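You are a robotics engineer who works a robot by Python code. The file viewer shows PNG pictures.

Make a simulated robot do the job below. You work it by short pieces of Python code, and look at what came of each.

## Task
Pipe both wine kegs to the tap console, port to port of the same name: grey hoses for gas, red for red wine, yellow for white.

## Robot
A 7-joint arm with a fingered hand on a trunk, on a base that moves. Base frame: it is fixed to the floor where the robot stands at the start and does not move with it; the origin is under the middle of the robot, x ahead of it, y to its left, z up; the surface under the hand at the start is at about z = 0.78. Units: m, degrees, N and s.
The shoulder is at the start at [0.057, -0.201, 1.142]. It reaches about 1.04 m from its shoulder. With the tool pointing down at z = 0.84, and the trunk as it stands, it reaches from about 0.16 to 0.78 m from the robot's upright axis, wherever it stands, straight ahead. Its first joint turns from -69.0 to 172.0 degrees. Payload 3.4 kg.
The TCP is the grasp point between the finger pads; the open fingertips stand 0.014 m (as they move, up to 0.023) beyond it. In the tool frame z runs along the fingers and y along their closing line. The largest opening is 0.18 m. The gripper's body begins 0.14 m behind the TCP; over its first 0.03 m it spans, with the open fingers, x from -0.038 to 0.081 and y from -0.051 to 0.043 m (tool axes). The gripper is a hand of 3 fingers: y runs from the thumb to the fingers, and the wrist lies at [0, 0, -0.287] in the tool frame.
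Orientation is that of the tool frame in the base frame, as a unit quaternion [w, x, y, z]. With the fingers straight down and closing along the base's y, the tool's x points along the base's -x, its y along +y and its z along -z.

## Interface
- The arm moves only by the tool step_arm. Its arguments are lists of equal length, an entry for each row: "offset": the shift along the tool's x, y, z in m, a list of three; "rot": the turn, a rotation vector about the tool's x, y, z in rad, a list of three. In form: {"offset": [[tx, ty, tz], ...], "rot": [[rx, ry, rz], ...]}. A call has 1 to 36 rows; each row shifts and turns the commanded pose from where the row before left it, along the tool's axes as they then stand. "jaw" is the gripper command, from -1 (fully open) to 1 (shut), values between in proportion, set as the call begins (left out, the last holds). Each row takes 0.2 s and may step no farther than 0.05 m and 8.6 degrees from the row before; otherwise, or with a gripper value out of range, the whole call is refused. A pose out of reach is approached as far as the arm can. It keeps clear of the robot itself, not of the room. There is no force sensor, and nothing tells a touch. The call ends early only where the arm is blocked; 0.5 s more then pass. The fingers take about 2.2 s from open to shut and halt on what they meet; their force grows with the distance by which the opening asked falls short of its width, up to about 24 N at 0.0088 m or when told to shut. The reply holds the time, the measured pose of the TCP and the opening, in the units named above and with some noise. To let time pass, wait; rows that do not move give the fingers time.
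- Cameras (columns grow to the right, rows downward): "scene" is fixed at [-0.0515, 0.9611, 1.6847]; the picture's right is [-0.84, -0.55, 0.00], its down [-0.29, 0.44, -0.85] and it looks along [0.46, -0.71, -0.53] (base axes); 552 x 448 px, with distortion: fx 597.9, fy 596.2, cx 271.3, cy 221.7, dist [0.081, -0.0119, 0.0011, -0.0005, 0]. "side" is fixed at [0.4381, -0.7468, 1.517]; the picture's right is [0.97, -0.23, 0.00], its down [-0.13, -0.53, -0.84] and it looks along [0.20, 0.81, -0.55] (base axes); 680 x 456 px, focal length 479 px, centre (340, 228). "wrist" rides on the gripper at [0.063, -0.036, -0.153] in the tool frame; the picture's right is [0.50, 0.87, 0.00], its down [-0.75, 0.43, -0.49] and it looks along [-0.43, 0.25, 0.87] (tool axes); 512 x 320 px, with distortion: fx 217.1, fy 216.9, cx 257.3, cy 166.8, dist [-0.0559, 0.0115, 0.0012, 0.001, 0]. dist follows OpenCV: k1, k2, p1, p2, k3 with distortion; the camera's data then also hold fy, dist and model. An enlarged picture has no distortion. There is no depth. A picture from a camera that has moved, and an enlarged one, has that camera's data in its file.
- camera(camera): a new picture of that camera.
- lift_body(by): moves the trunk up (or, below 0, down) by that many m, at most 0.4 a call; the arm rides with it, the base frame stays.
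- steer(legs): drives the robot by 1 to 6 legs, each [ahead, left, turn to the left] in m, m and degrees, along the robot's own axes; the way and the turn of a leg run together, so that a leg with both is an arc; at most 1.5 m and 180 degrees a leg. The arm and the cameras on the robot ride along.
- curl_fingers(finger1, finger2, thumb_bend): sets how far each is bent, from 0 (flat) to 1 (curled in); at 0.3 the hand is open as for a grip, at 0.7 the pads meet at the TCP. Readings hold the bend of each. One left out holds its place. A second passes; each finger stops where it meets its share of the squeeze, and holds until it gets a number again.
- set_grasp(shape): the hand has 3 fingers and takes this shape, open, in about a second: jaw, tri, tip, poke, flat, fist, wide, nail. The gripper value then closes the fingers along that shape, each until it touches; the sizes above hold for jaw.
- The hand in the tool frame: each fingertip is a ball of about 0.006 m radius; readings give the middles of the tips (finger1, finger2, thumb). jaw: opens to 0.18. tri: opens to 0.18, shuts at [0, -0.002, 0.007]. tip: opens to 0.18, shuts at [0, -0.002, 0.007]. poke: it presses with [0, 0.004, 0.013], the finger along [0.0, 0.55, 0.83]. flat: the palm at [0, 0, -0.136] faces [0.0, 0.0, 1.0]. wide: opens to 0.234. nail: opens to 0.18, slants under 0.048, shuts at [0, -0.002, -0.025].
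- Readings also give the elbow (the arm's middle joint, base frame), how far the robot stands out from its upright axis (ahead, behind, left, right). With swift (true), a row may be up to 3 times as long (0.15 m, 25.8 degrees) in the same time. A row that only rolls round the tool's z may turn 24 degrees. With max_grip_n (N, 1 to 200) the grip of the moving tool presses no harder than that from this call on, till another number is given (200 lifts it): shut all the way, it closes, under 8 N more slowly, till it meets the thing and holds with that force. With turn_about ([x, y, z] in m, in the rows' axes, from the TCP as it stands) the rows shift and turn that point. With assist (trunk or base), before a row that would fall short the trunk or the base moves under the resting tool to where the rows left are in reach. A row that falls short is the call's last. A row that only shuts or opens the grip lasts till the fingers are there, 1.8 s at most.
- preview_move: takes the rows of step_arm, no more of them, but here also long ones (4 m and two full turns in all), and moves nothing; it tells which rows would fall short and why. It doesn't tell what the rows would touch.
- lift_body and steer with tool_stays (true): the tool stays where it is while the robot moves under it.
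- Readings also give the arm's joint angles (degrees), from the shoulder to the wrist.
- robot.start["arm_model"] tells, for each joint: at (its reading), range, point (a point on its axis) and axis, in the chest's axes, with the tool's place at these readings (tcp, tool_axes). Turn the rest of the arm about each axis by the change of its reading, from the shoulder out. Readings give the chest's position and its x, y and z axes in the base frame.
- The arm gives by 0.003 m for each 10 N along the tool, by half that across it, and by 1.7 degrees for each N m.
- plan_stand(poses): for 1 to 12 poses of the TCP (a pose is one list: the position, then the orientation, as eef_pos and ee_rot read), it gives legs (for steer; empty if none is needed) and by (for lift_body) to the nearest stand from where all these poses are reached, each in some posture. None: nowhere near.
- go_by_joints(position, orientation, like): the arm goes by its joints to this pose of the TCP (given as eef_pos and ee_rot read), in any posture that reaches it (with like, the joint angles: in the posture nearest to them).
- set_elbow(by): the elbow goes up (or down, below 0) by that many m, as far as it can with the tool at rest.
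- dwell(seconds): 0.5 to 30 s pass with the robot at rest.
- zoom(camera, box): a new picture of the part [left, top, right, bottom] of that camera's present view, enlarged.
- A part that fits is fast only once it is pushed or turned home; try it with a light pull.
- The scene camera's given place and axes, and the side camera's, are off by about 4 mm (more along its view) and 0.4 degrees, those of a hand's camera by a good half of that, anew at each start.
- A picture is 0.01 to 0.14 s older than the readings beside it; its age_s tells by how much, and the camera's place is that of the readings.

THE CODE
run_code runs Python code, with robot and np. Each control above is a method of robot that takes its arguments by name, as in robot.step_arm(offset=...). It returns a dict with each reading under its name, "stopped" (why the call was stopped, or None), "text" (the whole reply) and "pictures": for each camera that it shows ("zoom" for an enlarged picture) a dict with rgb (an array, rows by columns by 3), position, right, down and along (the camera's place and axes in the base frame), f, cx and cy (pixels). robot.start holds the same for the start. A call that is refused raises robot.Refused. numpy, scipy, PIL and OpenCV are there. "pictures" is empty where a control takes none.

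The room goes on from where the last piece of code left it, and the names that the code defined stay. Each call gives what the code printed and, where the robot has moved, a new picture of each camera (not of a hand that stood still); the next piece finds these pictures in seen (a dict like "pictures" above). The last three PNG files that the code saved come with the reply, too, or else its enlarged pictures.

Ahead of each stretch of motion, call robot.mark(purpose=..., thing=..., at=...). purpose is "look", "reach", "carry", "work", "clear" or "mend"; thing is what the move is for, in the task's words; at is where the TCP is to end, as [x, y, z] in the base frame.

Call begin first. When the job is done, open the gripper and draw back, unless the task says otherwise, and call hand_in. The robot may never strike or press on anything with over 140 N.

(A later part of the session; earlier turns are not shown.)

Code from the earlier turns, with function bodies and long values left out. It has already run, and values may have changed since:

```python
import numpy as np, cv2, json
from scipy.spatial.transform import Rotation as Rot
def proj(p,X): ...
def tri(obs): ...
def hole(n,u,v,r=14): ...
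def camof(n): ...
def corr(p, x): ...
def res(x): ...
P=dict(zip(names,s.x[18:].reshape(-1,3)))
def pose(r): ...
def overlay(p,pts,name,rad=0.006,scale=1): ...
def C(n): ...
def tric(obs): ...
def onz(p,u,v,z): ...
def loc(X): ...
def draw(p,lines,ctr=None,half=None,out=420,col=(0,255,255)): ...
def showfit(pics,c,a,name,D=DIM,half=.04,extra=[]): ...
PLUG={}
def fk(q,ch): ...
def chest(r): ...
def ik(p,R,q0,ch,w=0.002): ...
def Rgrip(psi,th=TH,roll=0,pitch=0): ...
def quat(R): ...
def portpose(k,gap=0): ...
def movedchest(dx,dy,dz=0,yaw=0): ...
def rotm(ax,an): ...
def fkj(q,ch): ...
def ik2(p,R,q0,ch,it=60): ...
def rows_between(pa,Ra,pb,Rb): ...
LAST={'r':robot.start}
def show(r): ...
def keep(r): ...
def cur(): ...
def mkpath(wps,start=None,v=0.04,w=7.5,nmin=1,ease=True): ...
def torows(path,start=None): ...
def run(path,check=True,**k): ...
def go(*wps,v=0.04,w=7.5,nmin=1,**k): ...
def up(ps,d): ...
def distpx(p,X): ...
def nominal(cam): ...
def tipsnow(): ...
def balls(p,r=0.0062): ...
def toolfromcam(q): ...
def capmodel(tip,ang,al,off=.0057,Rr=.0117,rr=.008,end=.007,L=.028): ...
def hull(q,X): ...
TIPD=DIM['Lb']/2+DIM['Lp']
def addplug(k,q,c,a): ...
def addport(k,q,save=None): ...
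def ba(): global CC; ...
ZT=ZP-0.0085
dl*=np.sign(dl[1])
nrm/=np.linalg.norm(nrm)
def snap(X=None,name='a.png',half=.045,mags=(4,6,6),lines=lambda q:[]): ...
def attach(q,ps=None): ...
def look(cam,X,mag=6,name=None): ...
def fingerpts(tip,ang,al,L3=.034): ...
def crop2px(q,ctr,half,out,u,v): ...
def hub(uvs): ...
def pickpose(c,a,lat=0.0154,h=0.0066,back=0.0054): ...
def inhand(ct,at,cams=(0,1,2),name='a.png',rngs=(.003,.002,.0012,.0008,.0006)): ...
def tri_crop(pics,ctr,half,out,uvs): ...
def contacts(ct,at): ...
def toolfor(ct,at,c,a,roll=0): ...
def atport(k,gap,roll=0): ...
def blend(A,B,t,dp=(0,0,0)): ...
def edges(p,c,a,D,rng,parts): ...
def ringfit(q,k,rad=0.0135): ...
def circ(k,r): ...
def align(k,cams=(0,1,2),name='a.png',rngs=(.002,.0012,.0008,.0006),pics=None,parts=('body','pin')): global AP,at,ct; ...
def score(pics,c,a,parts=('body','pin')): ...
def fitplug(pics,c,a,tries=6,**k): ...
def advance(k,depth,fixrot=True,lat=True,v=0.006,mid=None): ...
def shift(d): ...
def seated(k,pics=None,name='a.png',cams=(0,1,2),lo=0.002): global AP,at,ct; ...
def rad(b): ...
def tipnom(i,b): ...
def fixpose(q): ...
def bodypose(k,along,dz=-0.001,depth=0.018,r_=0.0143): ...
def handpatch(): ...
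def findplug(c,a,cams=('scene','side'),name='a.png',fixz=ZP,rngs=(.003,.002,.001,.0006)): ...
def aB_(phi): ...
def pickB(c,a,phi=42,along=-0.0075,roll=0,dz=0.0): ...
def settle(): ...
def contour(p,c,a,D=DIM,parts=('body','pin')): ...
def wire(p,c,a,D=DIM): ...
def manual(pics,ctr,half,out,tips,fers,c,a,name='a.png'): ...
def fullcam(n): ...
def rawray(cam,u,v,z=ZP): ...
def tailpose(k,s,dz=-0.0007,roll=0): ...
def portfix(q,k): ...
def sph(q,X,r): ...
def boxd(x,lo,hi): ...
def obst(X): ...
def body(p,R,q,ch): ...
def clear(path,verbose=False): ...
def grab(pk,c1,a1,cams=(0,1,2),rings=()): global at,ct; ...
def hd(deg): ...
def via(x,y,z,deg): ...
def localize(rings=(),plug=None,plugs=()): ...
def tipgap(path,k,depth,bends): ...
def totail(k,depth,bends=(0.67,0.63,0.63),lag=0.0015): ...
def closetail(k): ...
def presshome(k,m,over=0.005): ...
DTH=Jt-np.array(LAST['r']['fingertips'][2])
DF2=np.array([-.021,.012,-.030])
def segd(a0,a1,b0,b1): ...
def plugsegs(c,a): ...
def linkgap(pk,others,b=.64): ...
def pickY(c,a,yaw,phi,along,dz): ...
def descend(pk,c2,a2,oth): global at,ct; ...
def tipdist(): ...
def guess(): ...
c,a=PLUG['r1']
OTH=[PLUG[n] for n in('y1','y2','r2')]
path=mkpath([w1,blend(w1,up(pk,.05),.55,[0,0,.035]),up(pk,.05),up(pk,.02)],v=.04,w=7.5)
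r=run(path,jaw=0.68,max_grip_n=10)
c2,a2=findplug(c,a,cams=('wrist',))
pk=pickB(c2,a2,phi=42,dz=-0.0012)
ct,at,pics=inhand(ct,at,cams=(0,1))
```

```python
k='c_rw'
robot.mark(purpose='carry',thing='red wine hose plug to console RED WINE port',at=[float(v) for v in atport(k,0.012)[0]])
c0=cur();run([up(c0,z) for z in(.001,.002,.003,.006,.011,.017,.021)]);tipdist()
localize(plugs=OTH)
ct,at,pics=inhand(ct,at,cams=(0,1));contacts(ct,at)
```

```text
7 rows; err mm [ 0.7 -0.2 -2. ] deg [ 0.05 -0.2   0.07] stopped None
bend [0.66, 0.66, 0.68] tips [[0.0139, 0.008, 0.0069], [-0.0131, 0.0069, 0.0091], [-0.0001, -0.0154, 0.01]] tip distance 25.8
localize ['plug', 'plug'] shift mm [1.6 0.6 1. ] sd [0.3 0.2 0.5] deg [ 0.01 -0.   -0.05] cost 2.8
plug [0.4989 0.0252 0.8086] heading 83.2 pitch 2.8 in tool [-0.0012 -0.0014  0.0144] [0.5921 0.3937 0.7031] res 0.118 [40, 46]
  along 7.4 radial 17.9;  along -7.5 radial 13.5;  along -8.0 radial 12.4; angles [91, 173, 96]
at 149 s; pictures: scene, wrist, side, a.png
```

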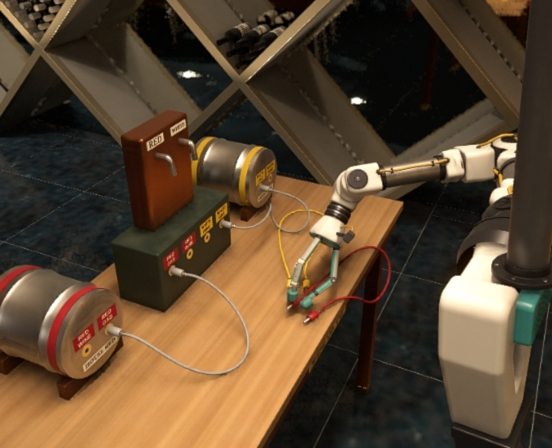

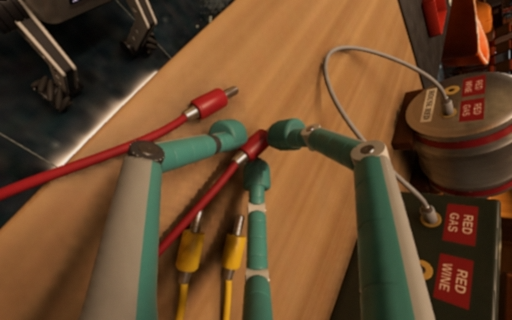

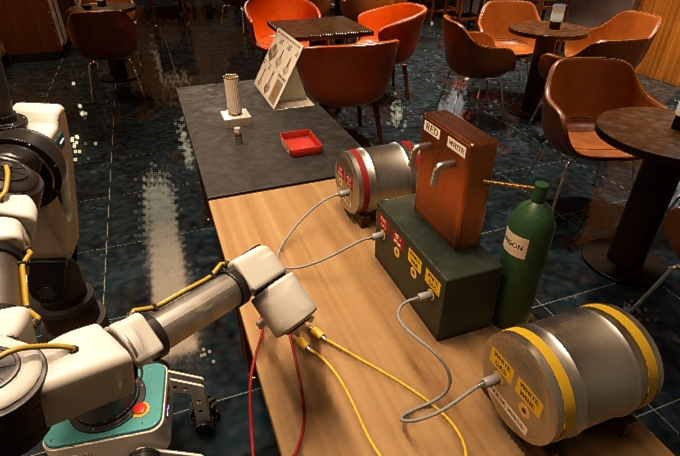

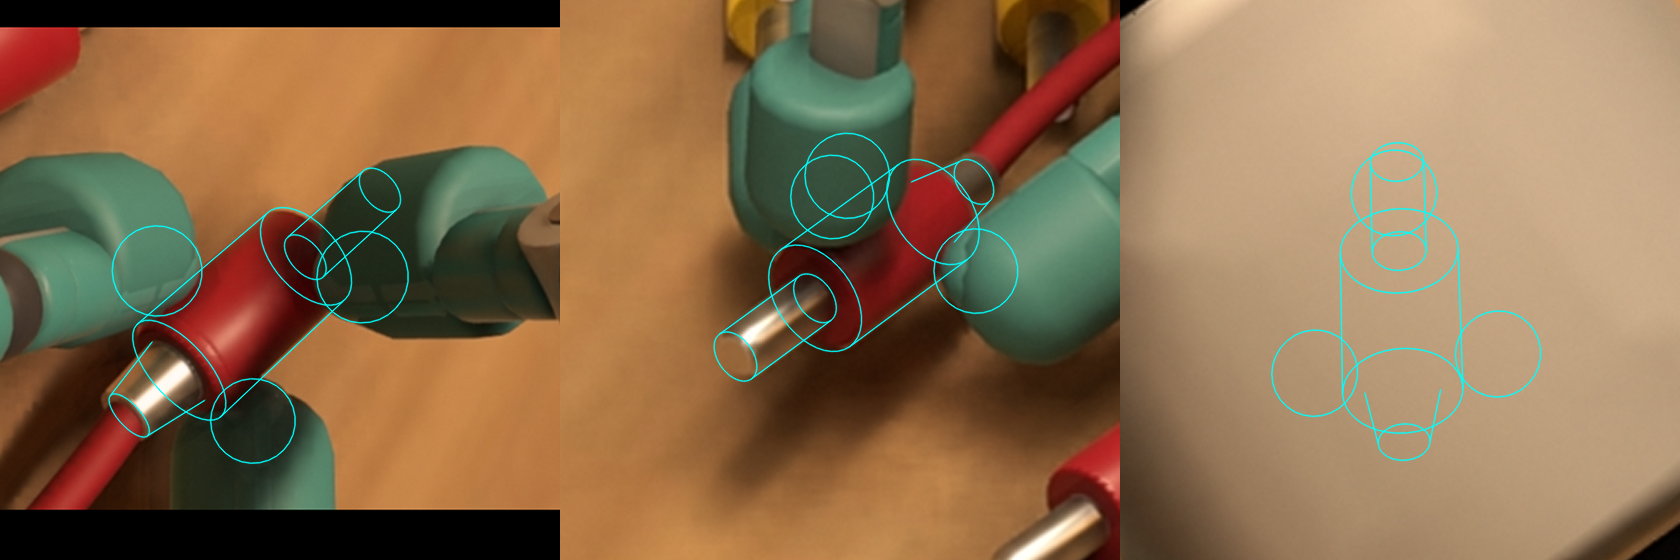

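```python
tg=atport(k,0.012)
path=mkpath([via(.508,.045,.85,76),via(.565,.068,.895,44),via(.65,.064,.888,14),atport(k,.04),tg],v=.028,w=6.5);clear(path)
q=np.array(LAST['r']['joint angles']);ch=chest(LAST['r'])
for p_,R_ in path+[advance(k,.018)]: q,e,m_,pts=ik2(p_,R_,q,ch,it=12)
for n,X,r in body(p_,R_,q,ch):
    d=X-P[k];print(n,'back %.0f left %.0f up %.0f r %.0f'%(-d@nrm*1000,d@dl*1000,d[2]*1000,r*1000))
print(len(path),q,DF2,DTH)
```

```text
min clearance (0.03, 'J2_0', 'console') at row 15 of 16 last (0.03, 'J2_0', 'console') lowest arm part 0.116 q end [ 69.  48. -73. 122.  32. -76. 122.]
W back 207 left -103 up 210 r 62
W5 back 251 left -60 up 188 r 58
W5b back 265 left -47 up 181 r 45
flange back 166 left -84 up 167 r 42
palm back 127 left -66 up 126 r 48
cam back 122 left 7 up 148 r 20
elbow back 515 left -300 up 173 r 95
fore back 300 left -113 up 183 r 45
fore back 349 left -166 up 178 r 45
fore back 398 left -219 up 174 r 45
J1_0 back 26 left -22 up 102 r 9
J2_0 back 6 left -11 up 58 r 7
J1_1 back 64 left -92 up 35 r 9
J2_1 back 34 left -63 up 9 r 7
J1_2 back 105 left 4 up 39 r 9
J2_2 back 63 left 7 up 12 r 7
16 [ 72.5061  54.7614 -71.6113 112.2206  56.0144 -51.801   91.9163] [-0.021  0.012 -0.03 ] [ 0.     -0.0156 -0.0332]
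at 149 s; pictures: none, as the robot has not moved
```

```python
q=np.array(LAST['r']['joint angles'])
for p_,R_ in path+[atport(k,-.012)]: q,e,m_,pts=ik2(p_,R_,q,ch,it=12)
for n,X,r in body(p_,R_,q,ch):
    d=X-P[k];print(n,'back %.0f left %.0f up %.0f r %.0f'%(-d@nrm*1000,d@dl*1000,d[2]*1000,r*1000))
print(q)
for b in(.66,.63):
  for i,D in((1,DF2),(2,DTH)):
    for X in(p_+R_@tipnom(i,b),p_+R_@(tipnom(i,b)+D)):
        d=X-P[k];print(i,b,'back %.0f left %.0f up %.0f'%(-d@nrm*1000,d@dl*1000,d[2]*1000))
```

```text
W back 231 left -1 up 216 r 62
W5 back 273 left 29 up 174 r 58
W5b back 285 left 38 up 161 r 45
flange back 187 left -1 up 172 r 42
palm back 145 left -1 up 129 r 48
cam back 114 left 68 up 146 r 20
elbow back 475 left -263 up 144 r 95
fore back 309 left -34 up 166 r 45
fore back 344 left -96 up 158 r 45
fore back 380 left -158 up 150 r 45
J1_0 back 35 left 3 up 103 r 9
J2_0 back 13 left 2 up 58 r 7
J1_1 back 96 left -54 up 42 r 9
J2_1 back 58 left -40 up 13 r 7
J1_2 back 101 left 49 up 37 r 9
J2_2 back 62 left 36 up 10 r 7
[ 70.2055  45.9104 -72.5723 117.2576  33.2918 -74.447  119.9033]
1 0.66 back 29 left -14 up 2
1 0.66 back 58 left -36 up 15
2 0.66 back 30 left 12 up 1
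2 0.66 back 59 left 25 up 18
1 0.63 back 31 left -20 up -0
1 0.63 back 60 left -42 up 13
2 0.63 back 33 left 18 up -2
2 0.63 back 62 left 31 up 15
at 149 s; pictures: none, as the robot has not moved
```

```python
run(path);tipdist()
localize([k,'c_ww'])
c_,a_=align(k,rngs=(.003,.002,.001,.0006));contacts(ct,at)
```

```text
16 rows; err mm [-2.1 -1.8  0.7] deg [ 0.25 -0.03 -0.06] stopped None
bend [0.66, 0.66, 0.68] tips [[0.0139, 0.008, 0.0069], [-0.0131, 0.0069, 0.0091], [-0.0001, -0.0154, 0.01]] tip distance 25.8
localize ['c_rw', 'c_ww'] shift mm [-0.1  0.3 -0.2] sd [0.5 0.4 0.5] deg [-0.    0.01  0.02] cost 0.1
tip: depth -15.0 left -0.73 up 8.05 mm; yaw 0.6 pitch 11.7 res 0.085 [29, 33, 44] in tool [-0.0004 -0.001   0.0136] [0.7047 0.455  0.5444]
  along 10.5 radial 14.8;  along -7.8 radial 13.6;  along -8.3 radial 12.3; angles [89, 176, 95]
at 153 s; pictures: scene, wrist, side, a.png
```

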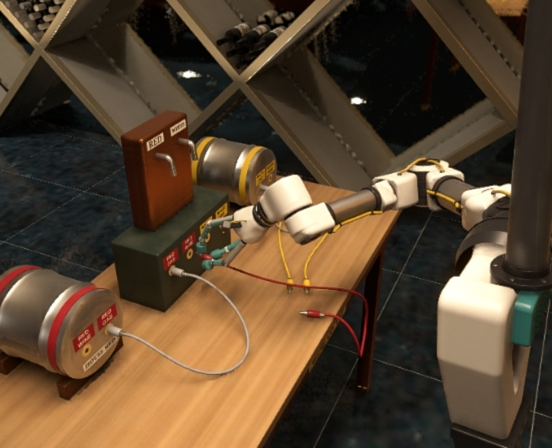

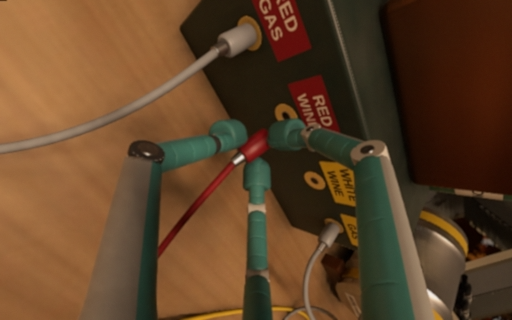

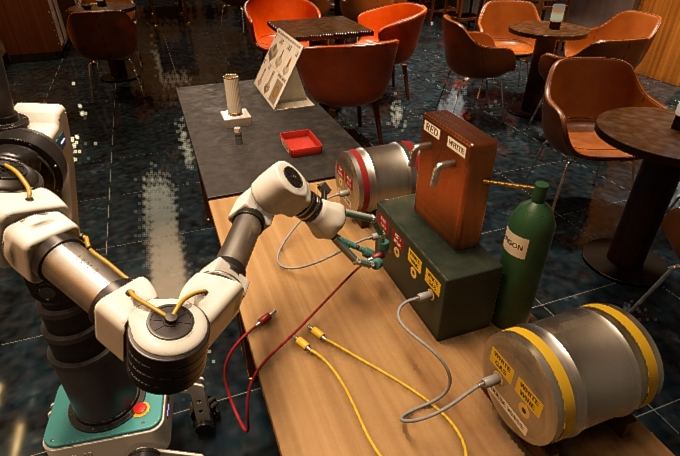

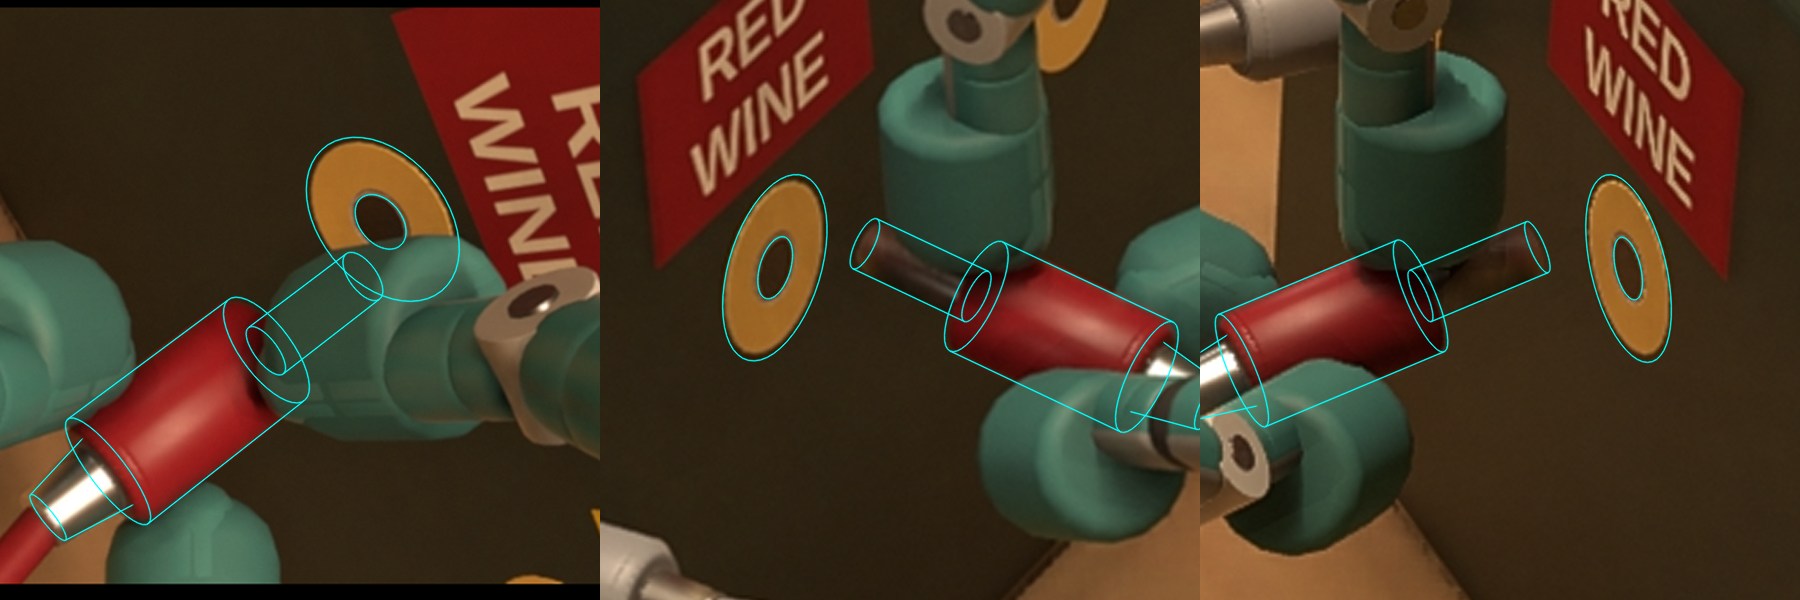

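```python
keep(robot.curl_fingers(finger1=0.685));tipdist()
localize([k,'c_ww'])
ct,at=np.array([-0.0012,-0.0014,0.0144]),np.array([0.615,0.405,0.677]);at/=np.linalg.norm(at)
c_,a_=align(k,rngs=(.003,.002,.001,.0006));contacts(ct,at)
```

```text
bend [0.68, 0.66, 0.7] tips [[0.0099, 0.0048, 0.0071], [-0.0135, 0.0074, 0.0094], [0.0001, -0.0156, 0.0118]] tip distance 26.8
localize ['c_rw', 'c_ww'] shift mm [-0.1  0.2 -0.2] sd [0.5 0.4 0.5] deg [ 0.02  0.01 -0.01] cost 0.1
tip: depth -13.8 left -3.74 up 3.79 mm; yaw -3.1 pitch 6.6 res 0.084 [25, 30, 44] in tool [-0.0012 -0.0005  0.0152] [0.6245 0.4805 0.6157]
  along 4.5 radial 14.0;  along -7.4 radial 13.9;  along -8.5 radial 12.9; angles [94, 176, 90]
at 154 s; pictures: scene, wrist, side, a.png
```

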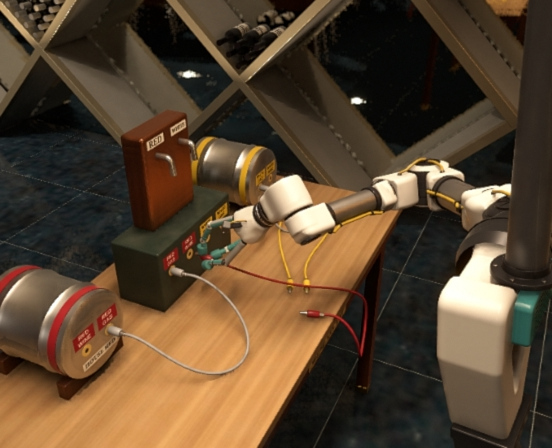

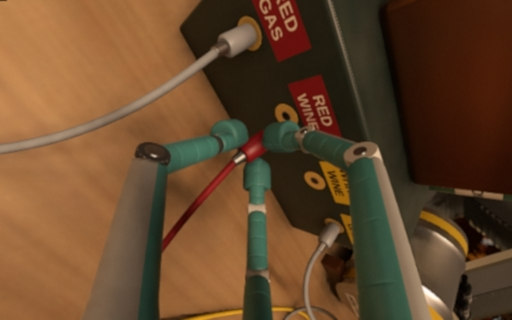

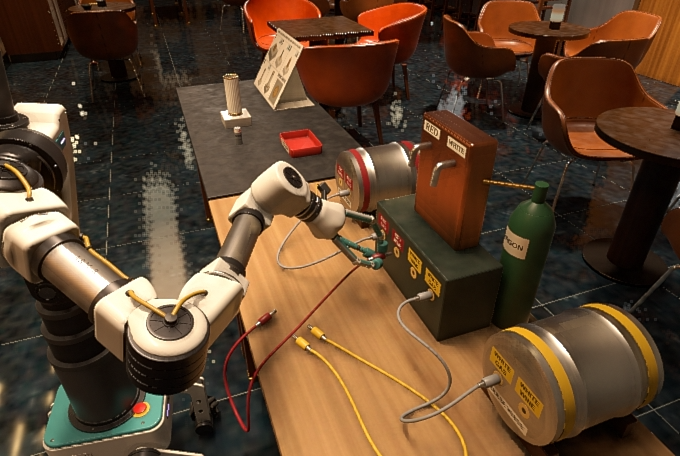

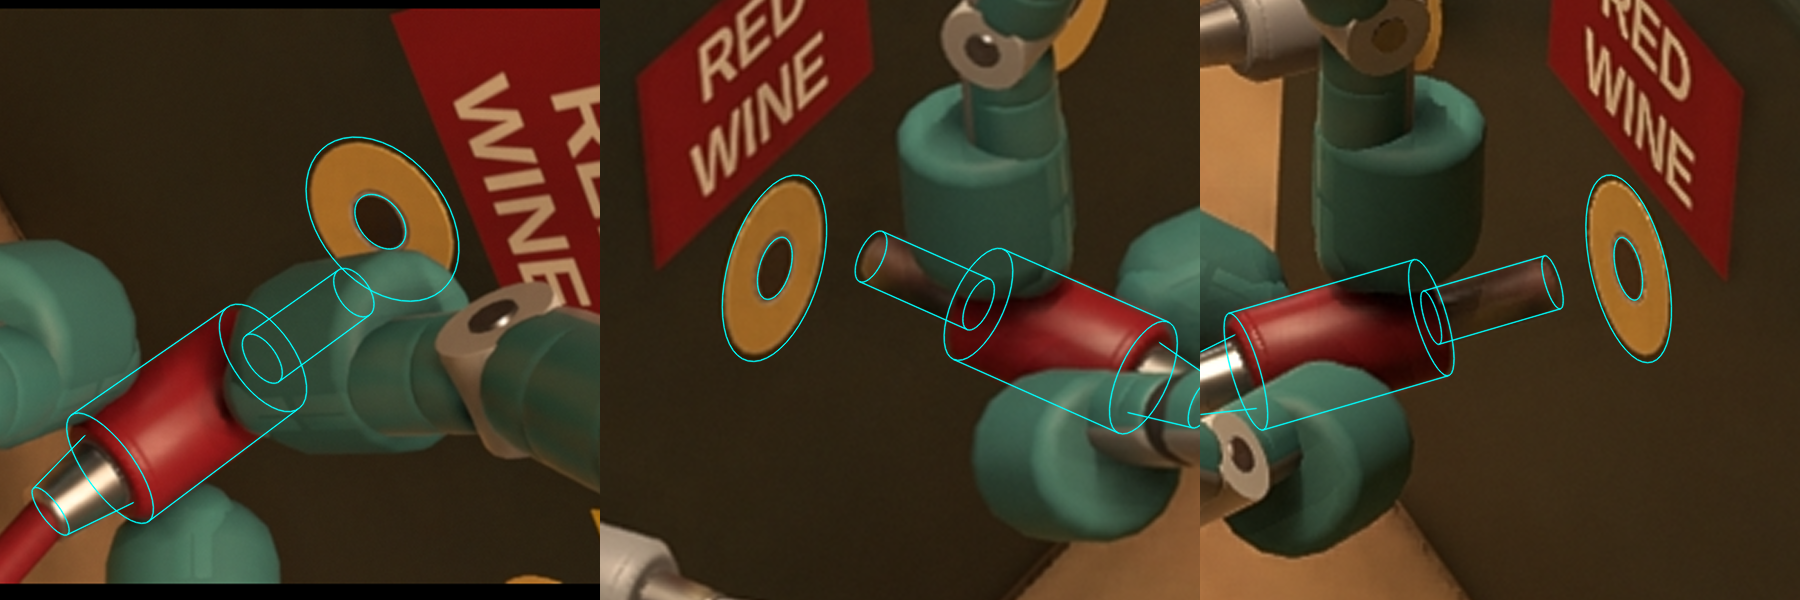

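```python
def advance2(k,depth,pl=0.0,pin=0.0):
    """as advance, but leaves pl degrees of nose-up; pin=1 puts the pinch (not the tip) on the axis"""
    p,R=cur();a=R@at;n2=nrm*np.cos(np.radians(pl))+np.array([0,0,np.sin(np.radians(pl))])
    w=np.cross(a,n2);s=np.linalg.norm(w)
    R=Rot.from_rotvec(w/max(s,1e-9)*np.arcsin(s)).as_matrix()@R
    t2=P[k]+nrm*depth+np.array([0,0,pin*0.040*np.sin(np.radians(pl))])
    return t2-R@(ct+at*TIPD),R
robot.mark(purpose='work',thing='red wine hose plug into console RED WINE port',at=[float(v) for v in advance2(k,0.018,3,1)[0]])
clear([advance2(k,.012,3,1)])
go(advance2(k,-0.004,3),v=.005,w=3);tipdist()
localize([k,'c_ww'])
c_,a_=align(k,rngs=(.002,.001,.0006));contacts(ct,at)
```

```text
min clearance (0.003, 'J2_0', 'console') at row 0 of 1 last (0.003, 'J2_0', 'console') lowest arm part 0.176 q end [ 77.  48. -78. 116.  42. -71. 118.]
4 rows; err mm [-0.5  0.5 -0.1] deg [-0.05 -0.05 -0.08] stopped None
bend [0.68, 0.66, 0.7] tips [[0.0099, 0.0048, 0.0071], [-0.0135, 0.0074, 0.0094], [0.0001, -0.0156, 0.0118]] tip distance 26.8
localize ['c_ww'] shift mm [ 0.2  0.7 -0.4] sd [0.6 0.6 0.6] deg [0.02 0.01 0.04] cost 0.5
tip: depth -3.6 left 1.22 up 0.10 mm; yaw -0.3 pitch 2.7 res 0.066 [25, 30, 42] in tool [-0.0012 -0.0004  0.0152] [0.6183 0.4824 0.6205]
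  along 4.4 radial 14.0;  along -7.4 radial 13.8;  along -8.6 radial 13.0; angles [95, 175, 90]
at 155 s; pictures: scene, wrist, side, a.png
```

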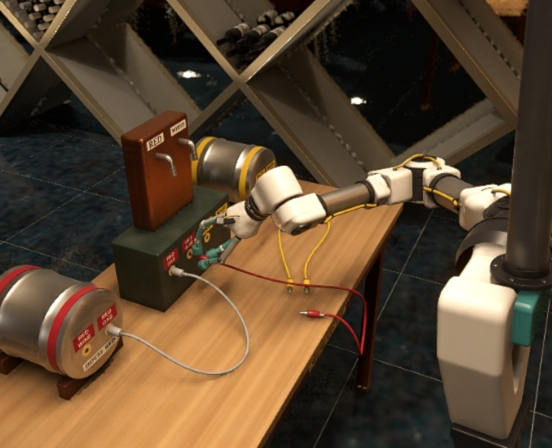

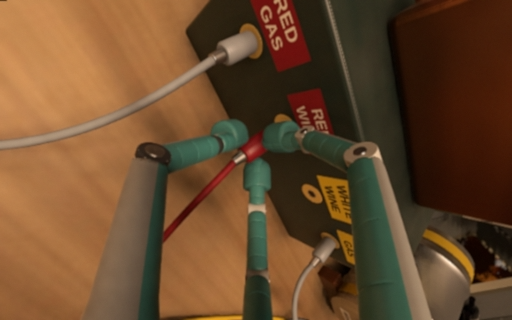

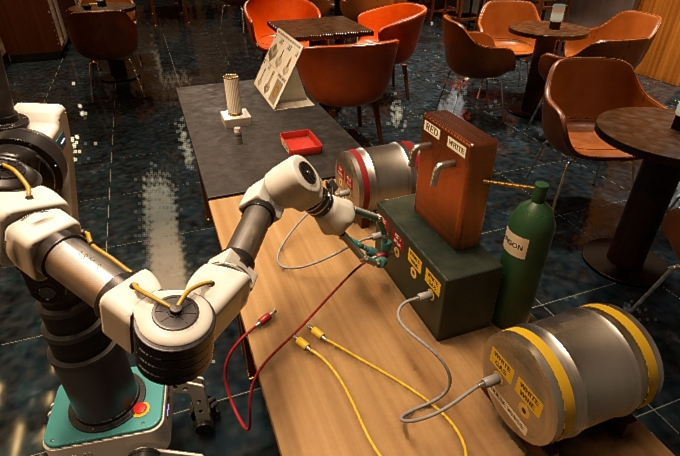

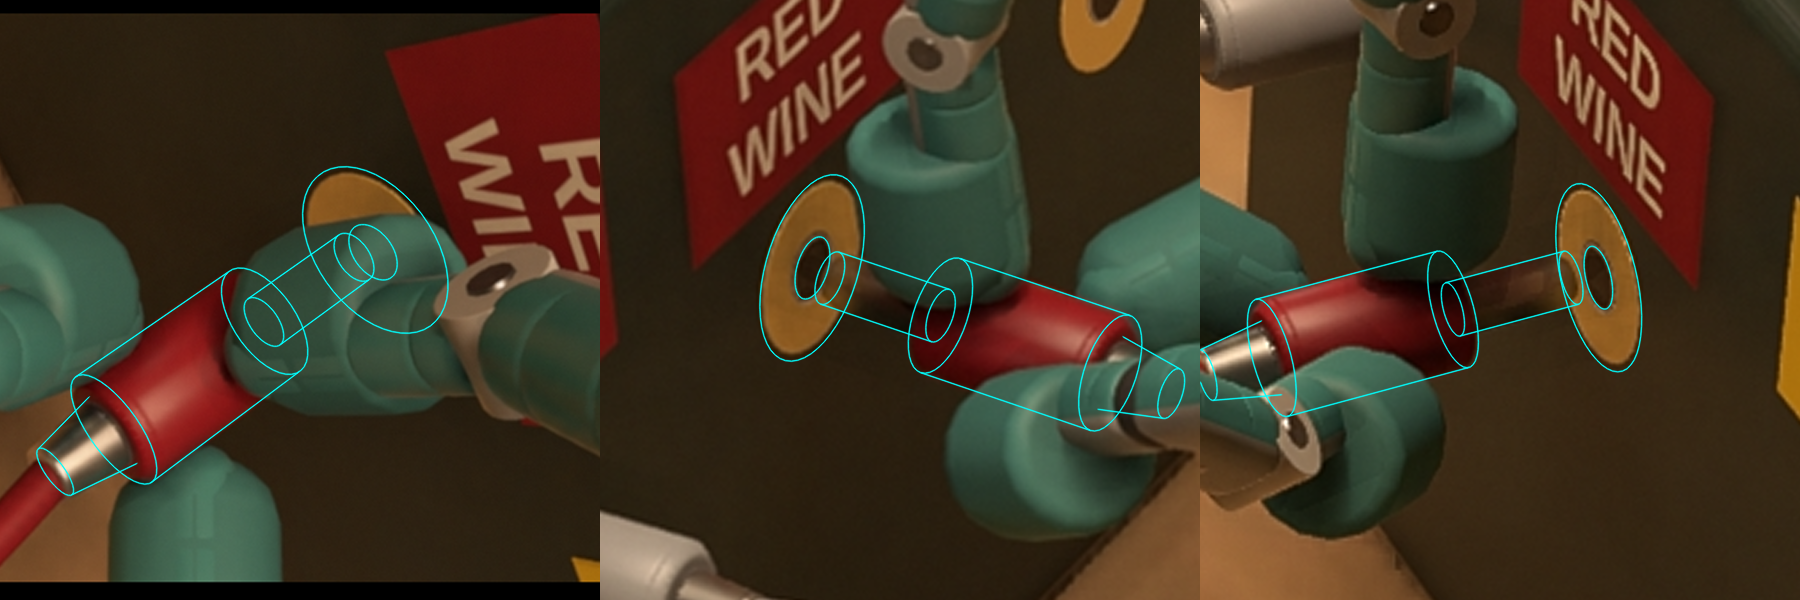

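```python
go(advance2(k,-0.002,2.7),advance2(k,0.002,2.7),advance2(k,0.0058,2.7,.5),v=.004,w=3,max_grip_n=14);tipdist()
localize(['c_ww']);x=seated(k,lo=-.001);contacts(ct,at)
```

```text
4 rows; err mm [ 0.4 -0.2 -1.5] deg [-0.19  0.09 -0.31] stopped None
bend [0.68, 0.66, 0.7] tips [[0.0099, 0.0048, 0.0071], [-0.0135, 0.0074, 0.0094], [0.0006, -0.0152, 0.0133]] tip distance 26.9
localize ['c_ww'] shift mm [ 0.1 -0.2  0.2] sd [0.6 0.6 0.6] deg [-0.01 -0.01 -0.  ] cost 0.1
depth 5.0 mm (home 18) yaw 0.7 pitch 5.1 score 65.5
  along 6.1 radial 14.7;  along -6.5 radial 13.9;  along -6.0 radial 13.0; angles [89, 178, 89]
at 156 s; pictures: scene, wrist, side, a.png
```

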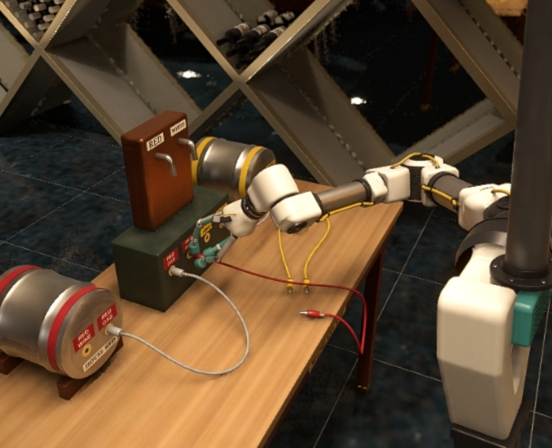

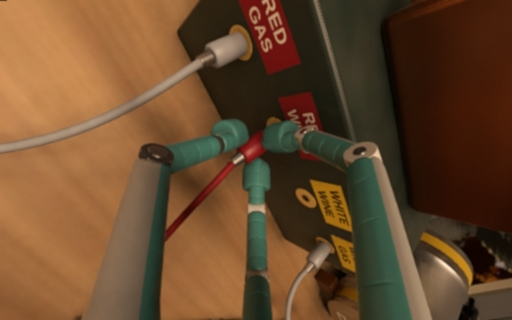

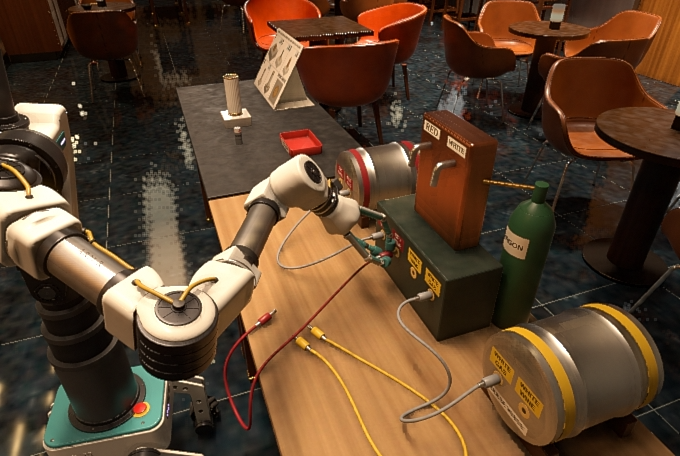

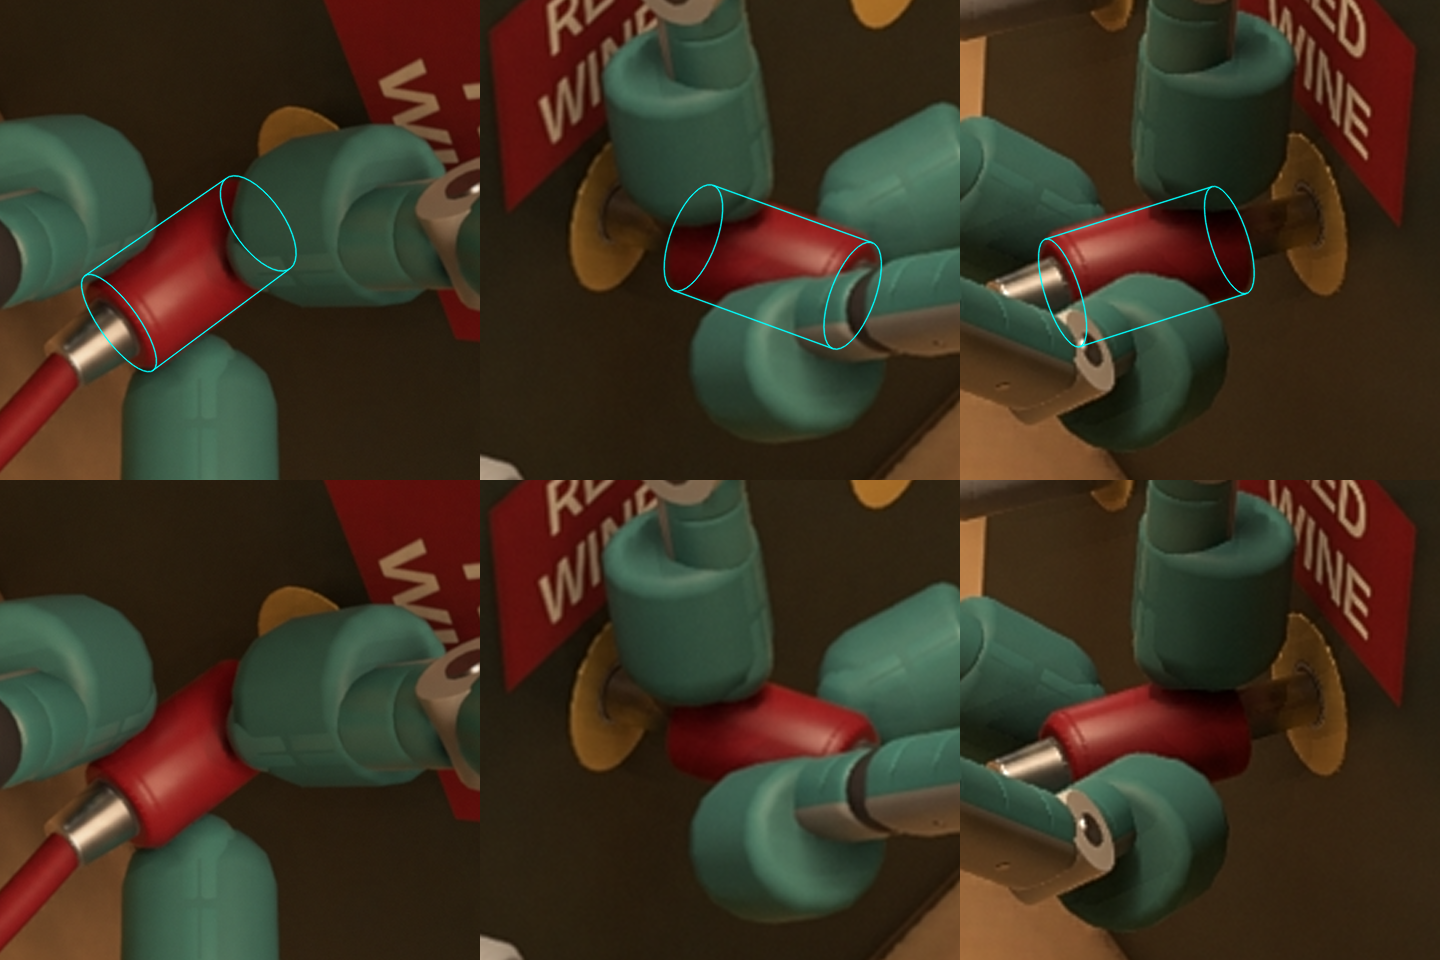

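```python
keep(robot.curl_fingers(finger2=0.73,thumb_bend=0.73));tipdist()
localize(['c_ww']);x=seated(k,lo=-.001);contacts(ct,at)
clear([advance2(k,.012,max(0,np.degrees(x[2])),1)])
```

```text
bend [0.67, 0.66, 0.7] tips [[0.0102, 0.0065, 0.0069], [-0.0122, 0.01, 0.0087], [-0.0003, -0.0113, 0.0108]] tip distance 24.5
localize ['c_ww'] shift mm [ 0.2 -0.1  0.3] sd [0.6 0.6 0.6] deg [-0.01 -0.01  0.01] cost 0.1
depth 6.1 mm (home 18) yaw 4.7 pitch 0.0 score 62.7
  along 4.8 radial 14.2;  along -7.1 radial 13.0;  along -6.4 radial 11.4; angles [91, 178, 87]
min clearance (0.003, 'J2_0', 'console') at row 0 of 1 last (0.003, 'J2_0', 'console') lowest arm part 0.173 q end [ 78.  46. -79. 116.  39. -75. 123.]
at 157 s; pictures: scene, wrist, side, a.png
```

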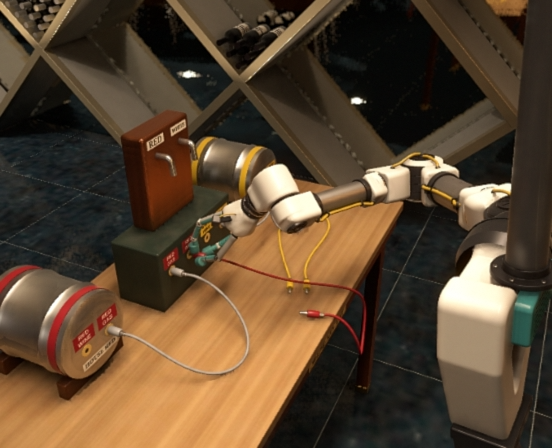

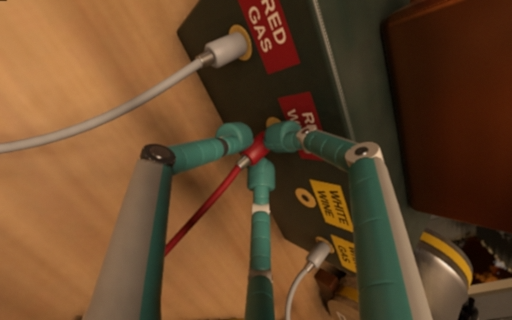

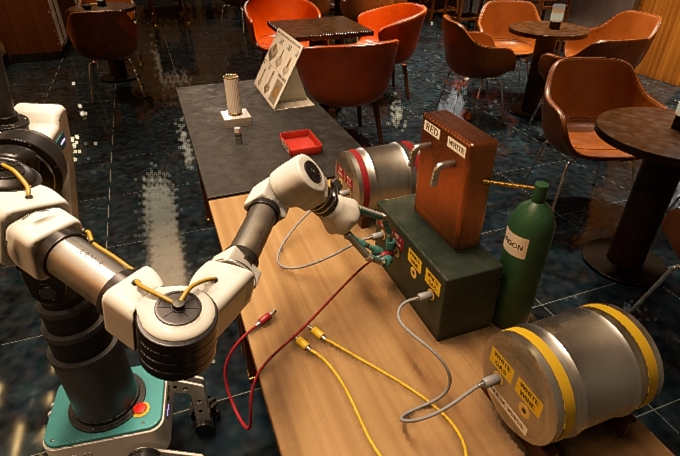

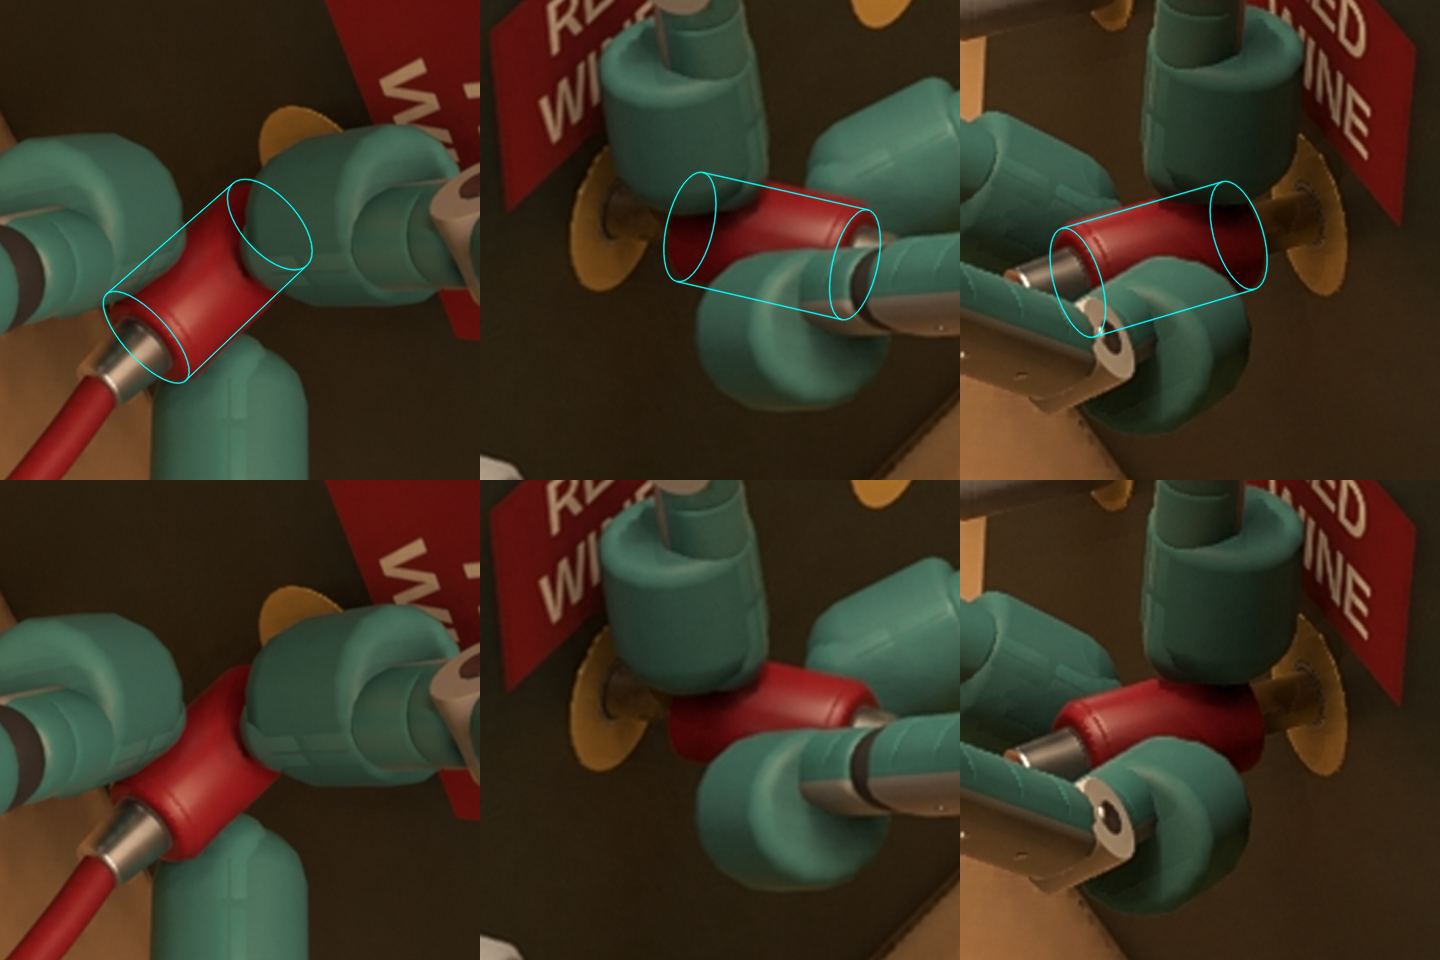

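```python
r=go(advance(k,0.007),advance(k,0.0125),v=0.003,w=3);tipdist()
localize(['c_ww']);x=seated(k);contacts(ct,at)
```

```text
5 rows; err mm [-0.3 -0.   0.2] deg [-0.07  0.06  0.47] stopped None
bend [0.68, 0.66, 0.7] tips [[0.0102, 0.0065, 0.0069], [-0.0122, 0.0104, 0.0086], [0.0008, -0.0106, 0.0105]] tip distance 24.8
localize ['c_ww'] shift mm [ 0.  -0.2  0.2] sd [0.6 0.6 0.6] deg [-0.01 -0.01 -0.  ] cost 0.1
depth 11.5 mm (home 18) yaw -0.0 pitch -0.5 score 62.1
  along 4.6 radial 13.9;  along -6.9 radial 13.0;  along -5.8 radial 11.7; angles [94, 176, 82]
at 158 s; pictures: scene, wrist, side, a.png
```

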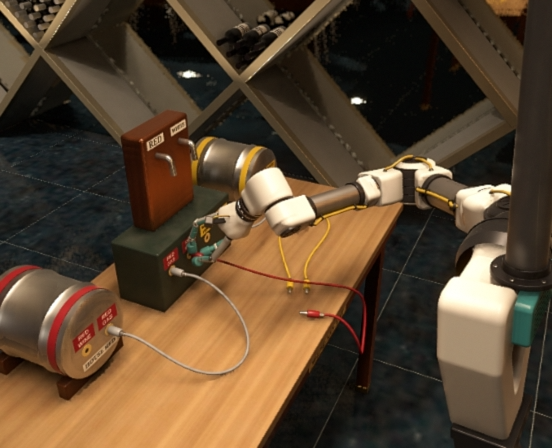

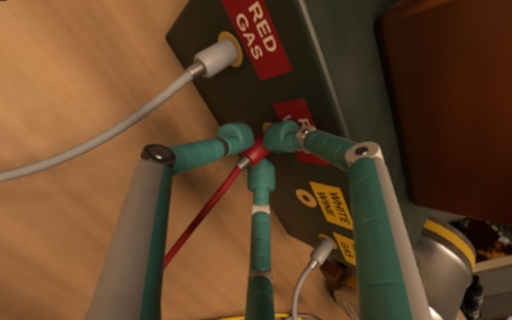

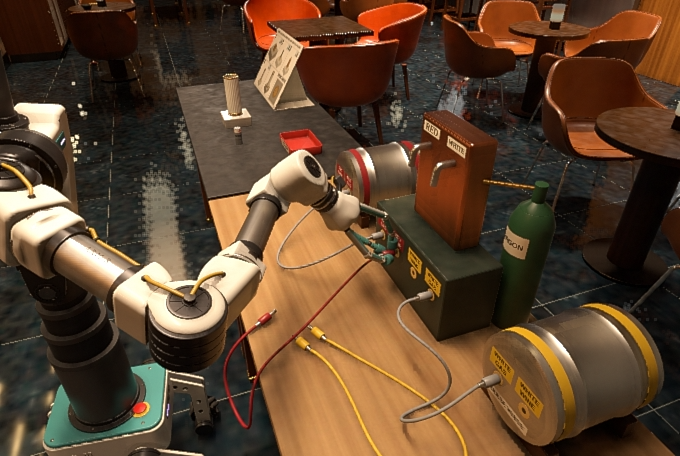

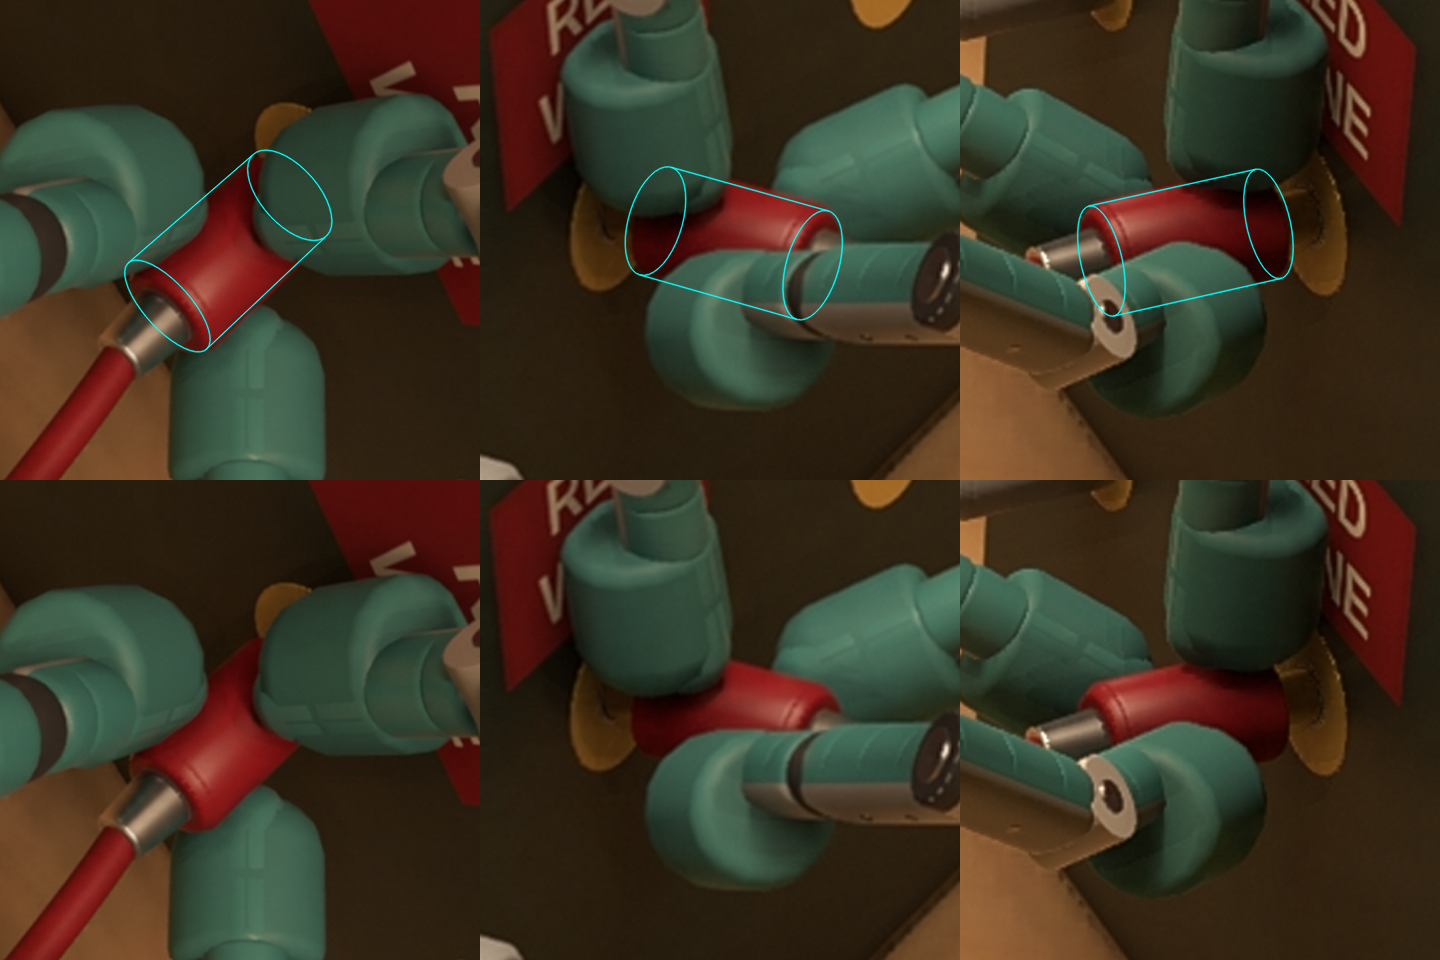

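```python
keep(robot.curl_fingers(finger1=0.675,finger2=0.63,thumb_bend=0.63))
localize(['c_ww']);x=seated(k)
path=totail(k,x[0],bends=(0.675,0.63,0.63))
if x[0]>0.0095:
    run(path);m=closetail(k);x=seated(k,lo=.008);contacts(ct,at)
```

```text
localize ['c_ww'] shift mm [ 0.2  0.4 -0.2] sd [0.6 0.6 0.6] deg [0.01 0.   0.02] cost 0.2
depth 11.5 mm (home 18) yaw 2.1 pitch 1.5 score 83.8
tip gaps mm [[1, 4, 8], [2, 7, 9], [1, 9, 11], [0, 10, 11]]
4 rows; err mm [0.5 0.3 1.3] deg [-0.    0.   -0.22] stopped None
[0.65, 0.68, 0.7] [[0.0153, 0.0091, 0.0069], [-0.0087, 0.0069, 0.0086], [0.0002, -0.007, 0.0087]]
localize ['c_rw', 'c_ww', 'c_rg'] shift mm [-0.2  0.1 -0. ] sd [0.4 0.2 0.4] deg [ 0.02  0.   -0.03] cost 0.2
tips mid: behind ring 42.2 left -1.1 up 0.8
depth 16.8 mm (home 18) yaw -0.9 pitch 0.4 score 70.0
  along -14.4 radial 18.6;  along -27.2 radial 10.1;  along -26.8 radial 6.6; angles [86, 163, 77]
at 162 s; pictures: scene, wrist, side, a.png
```

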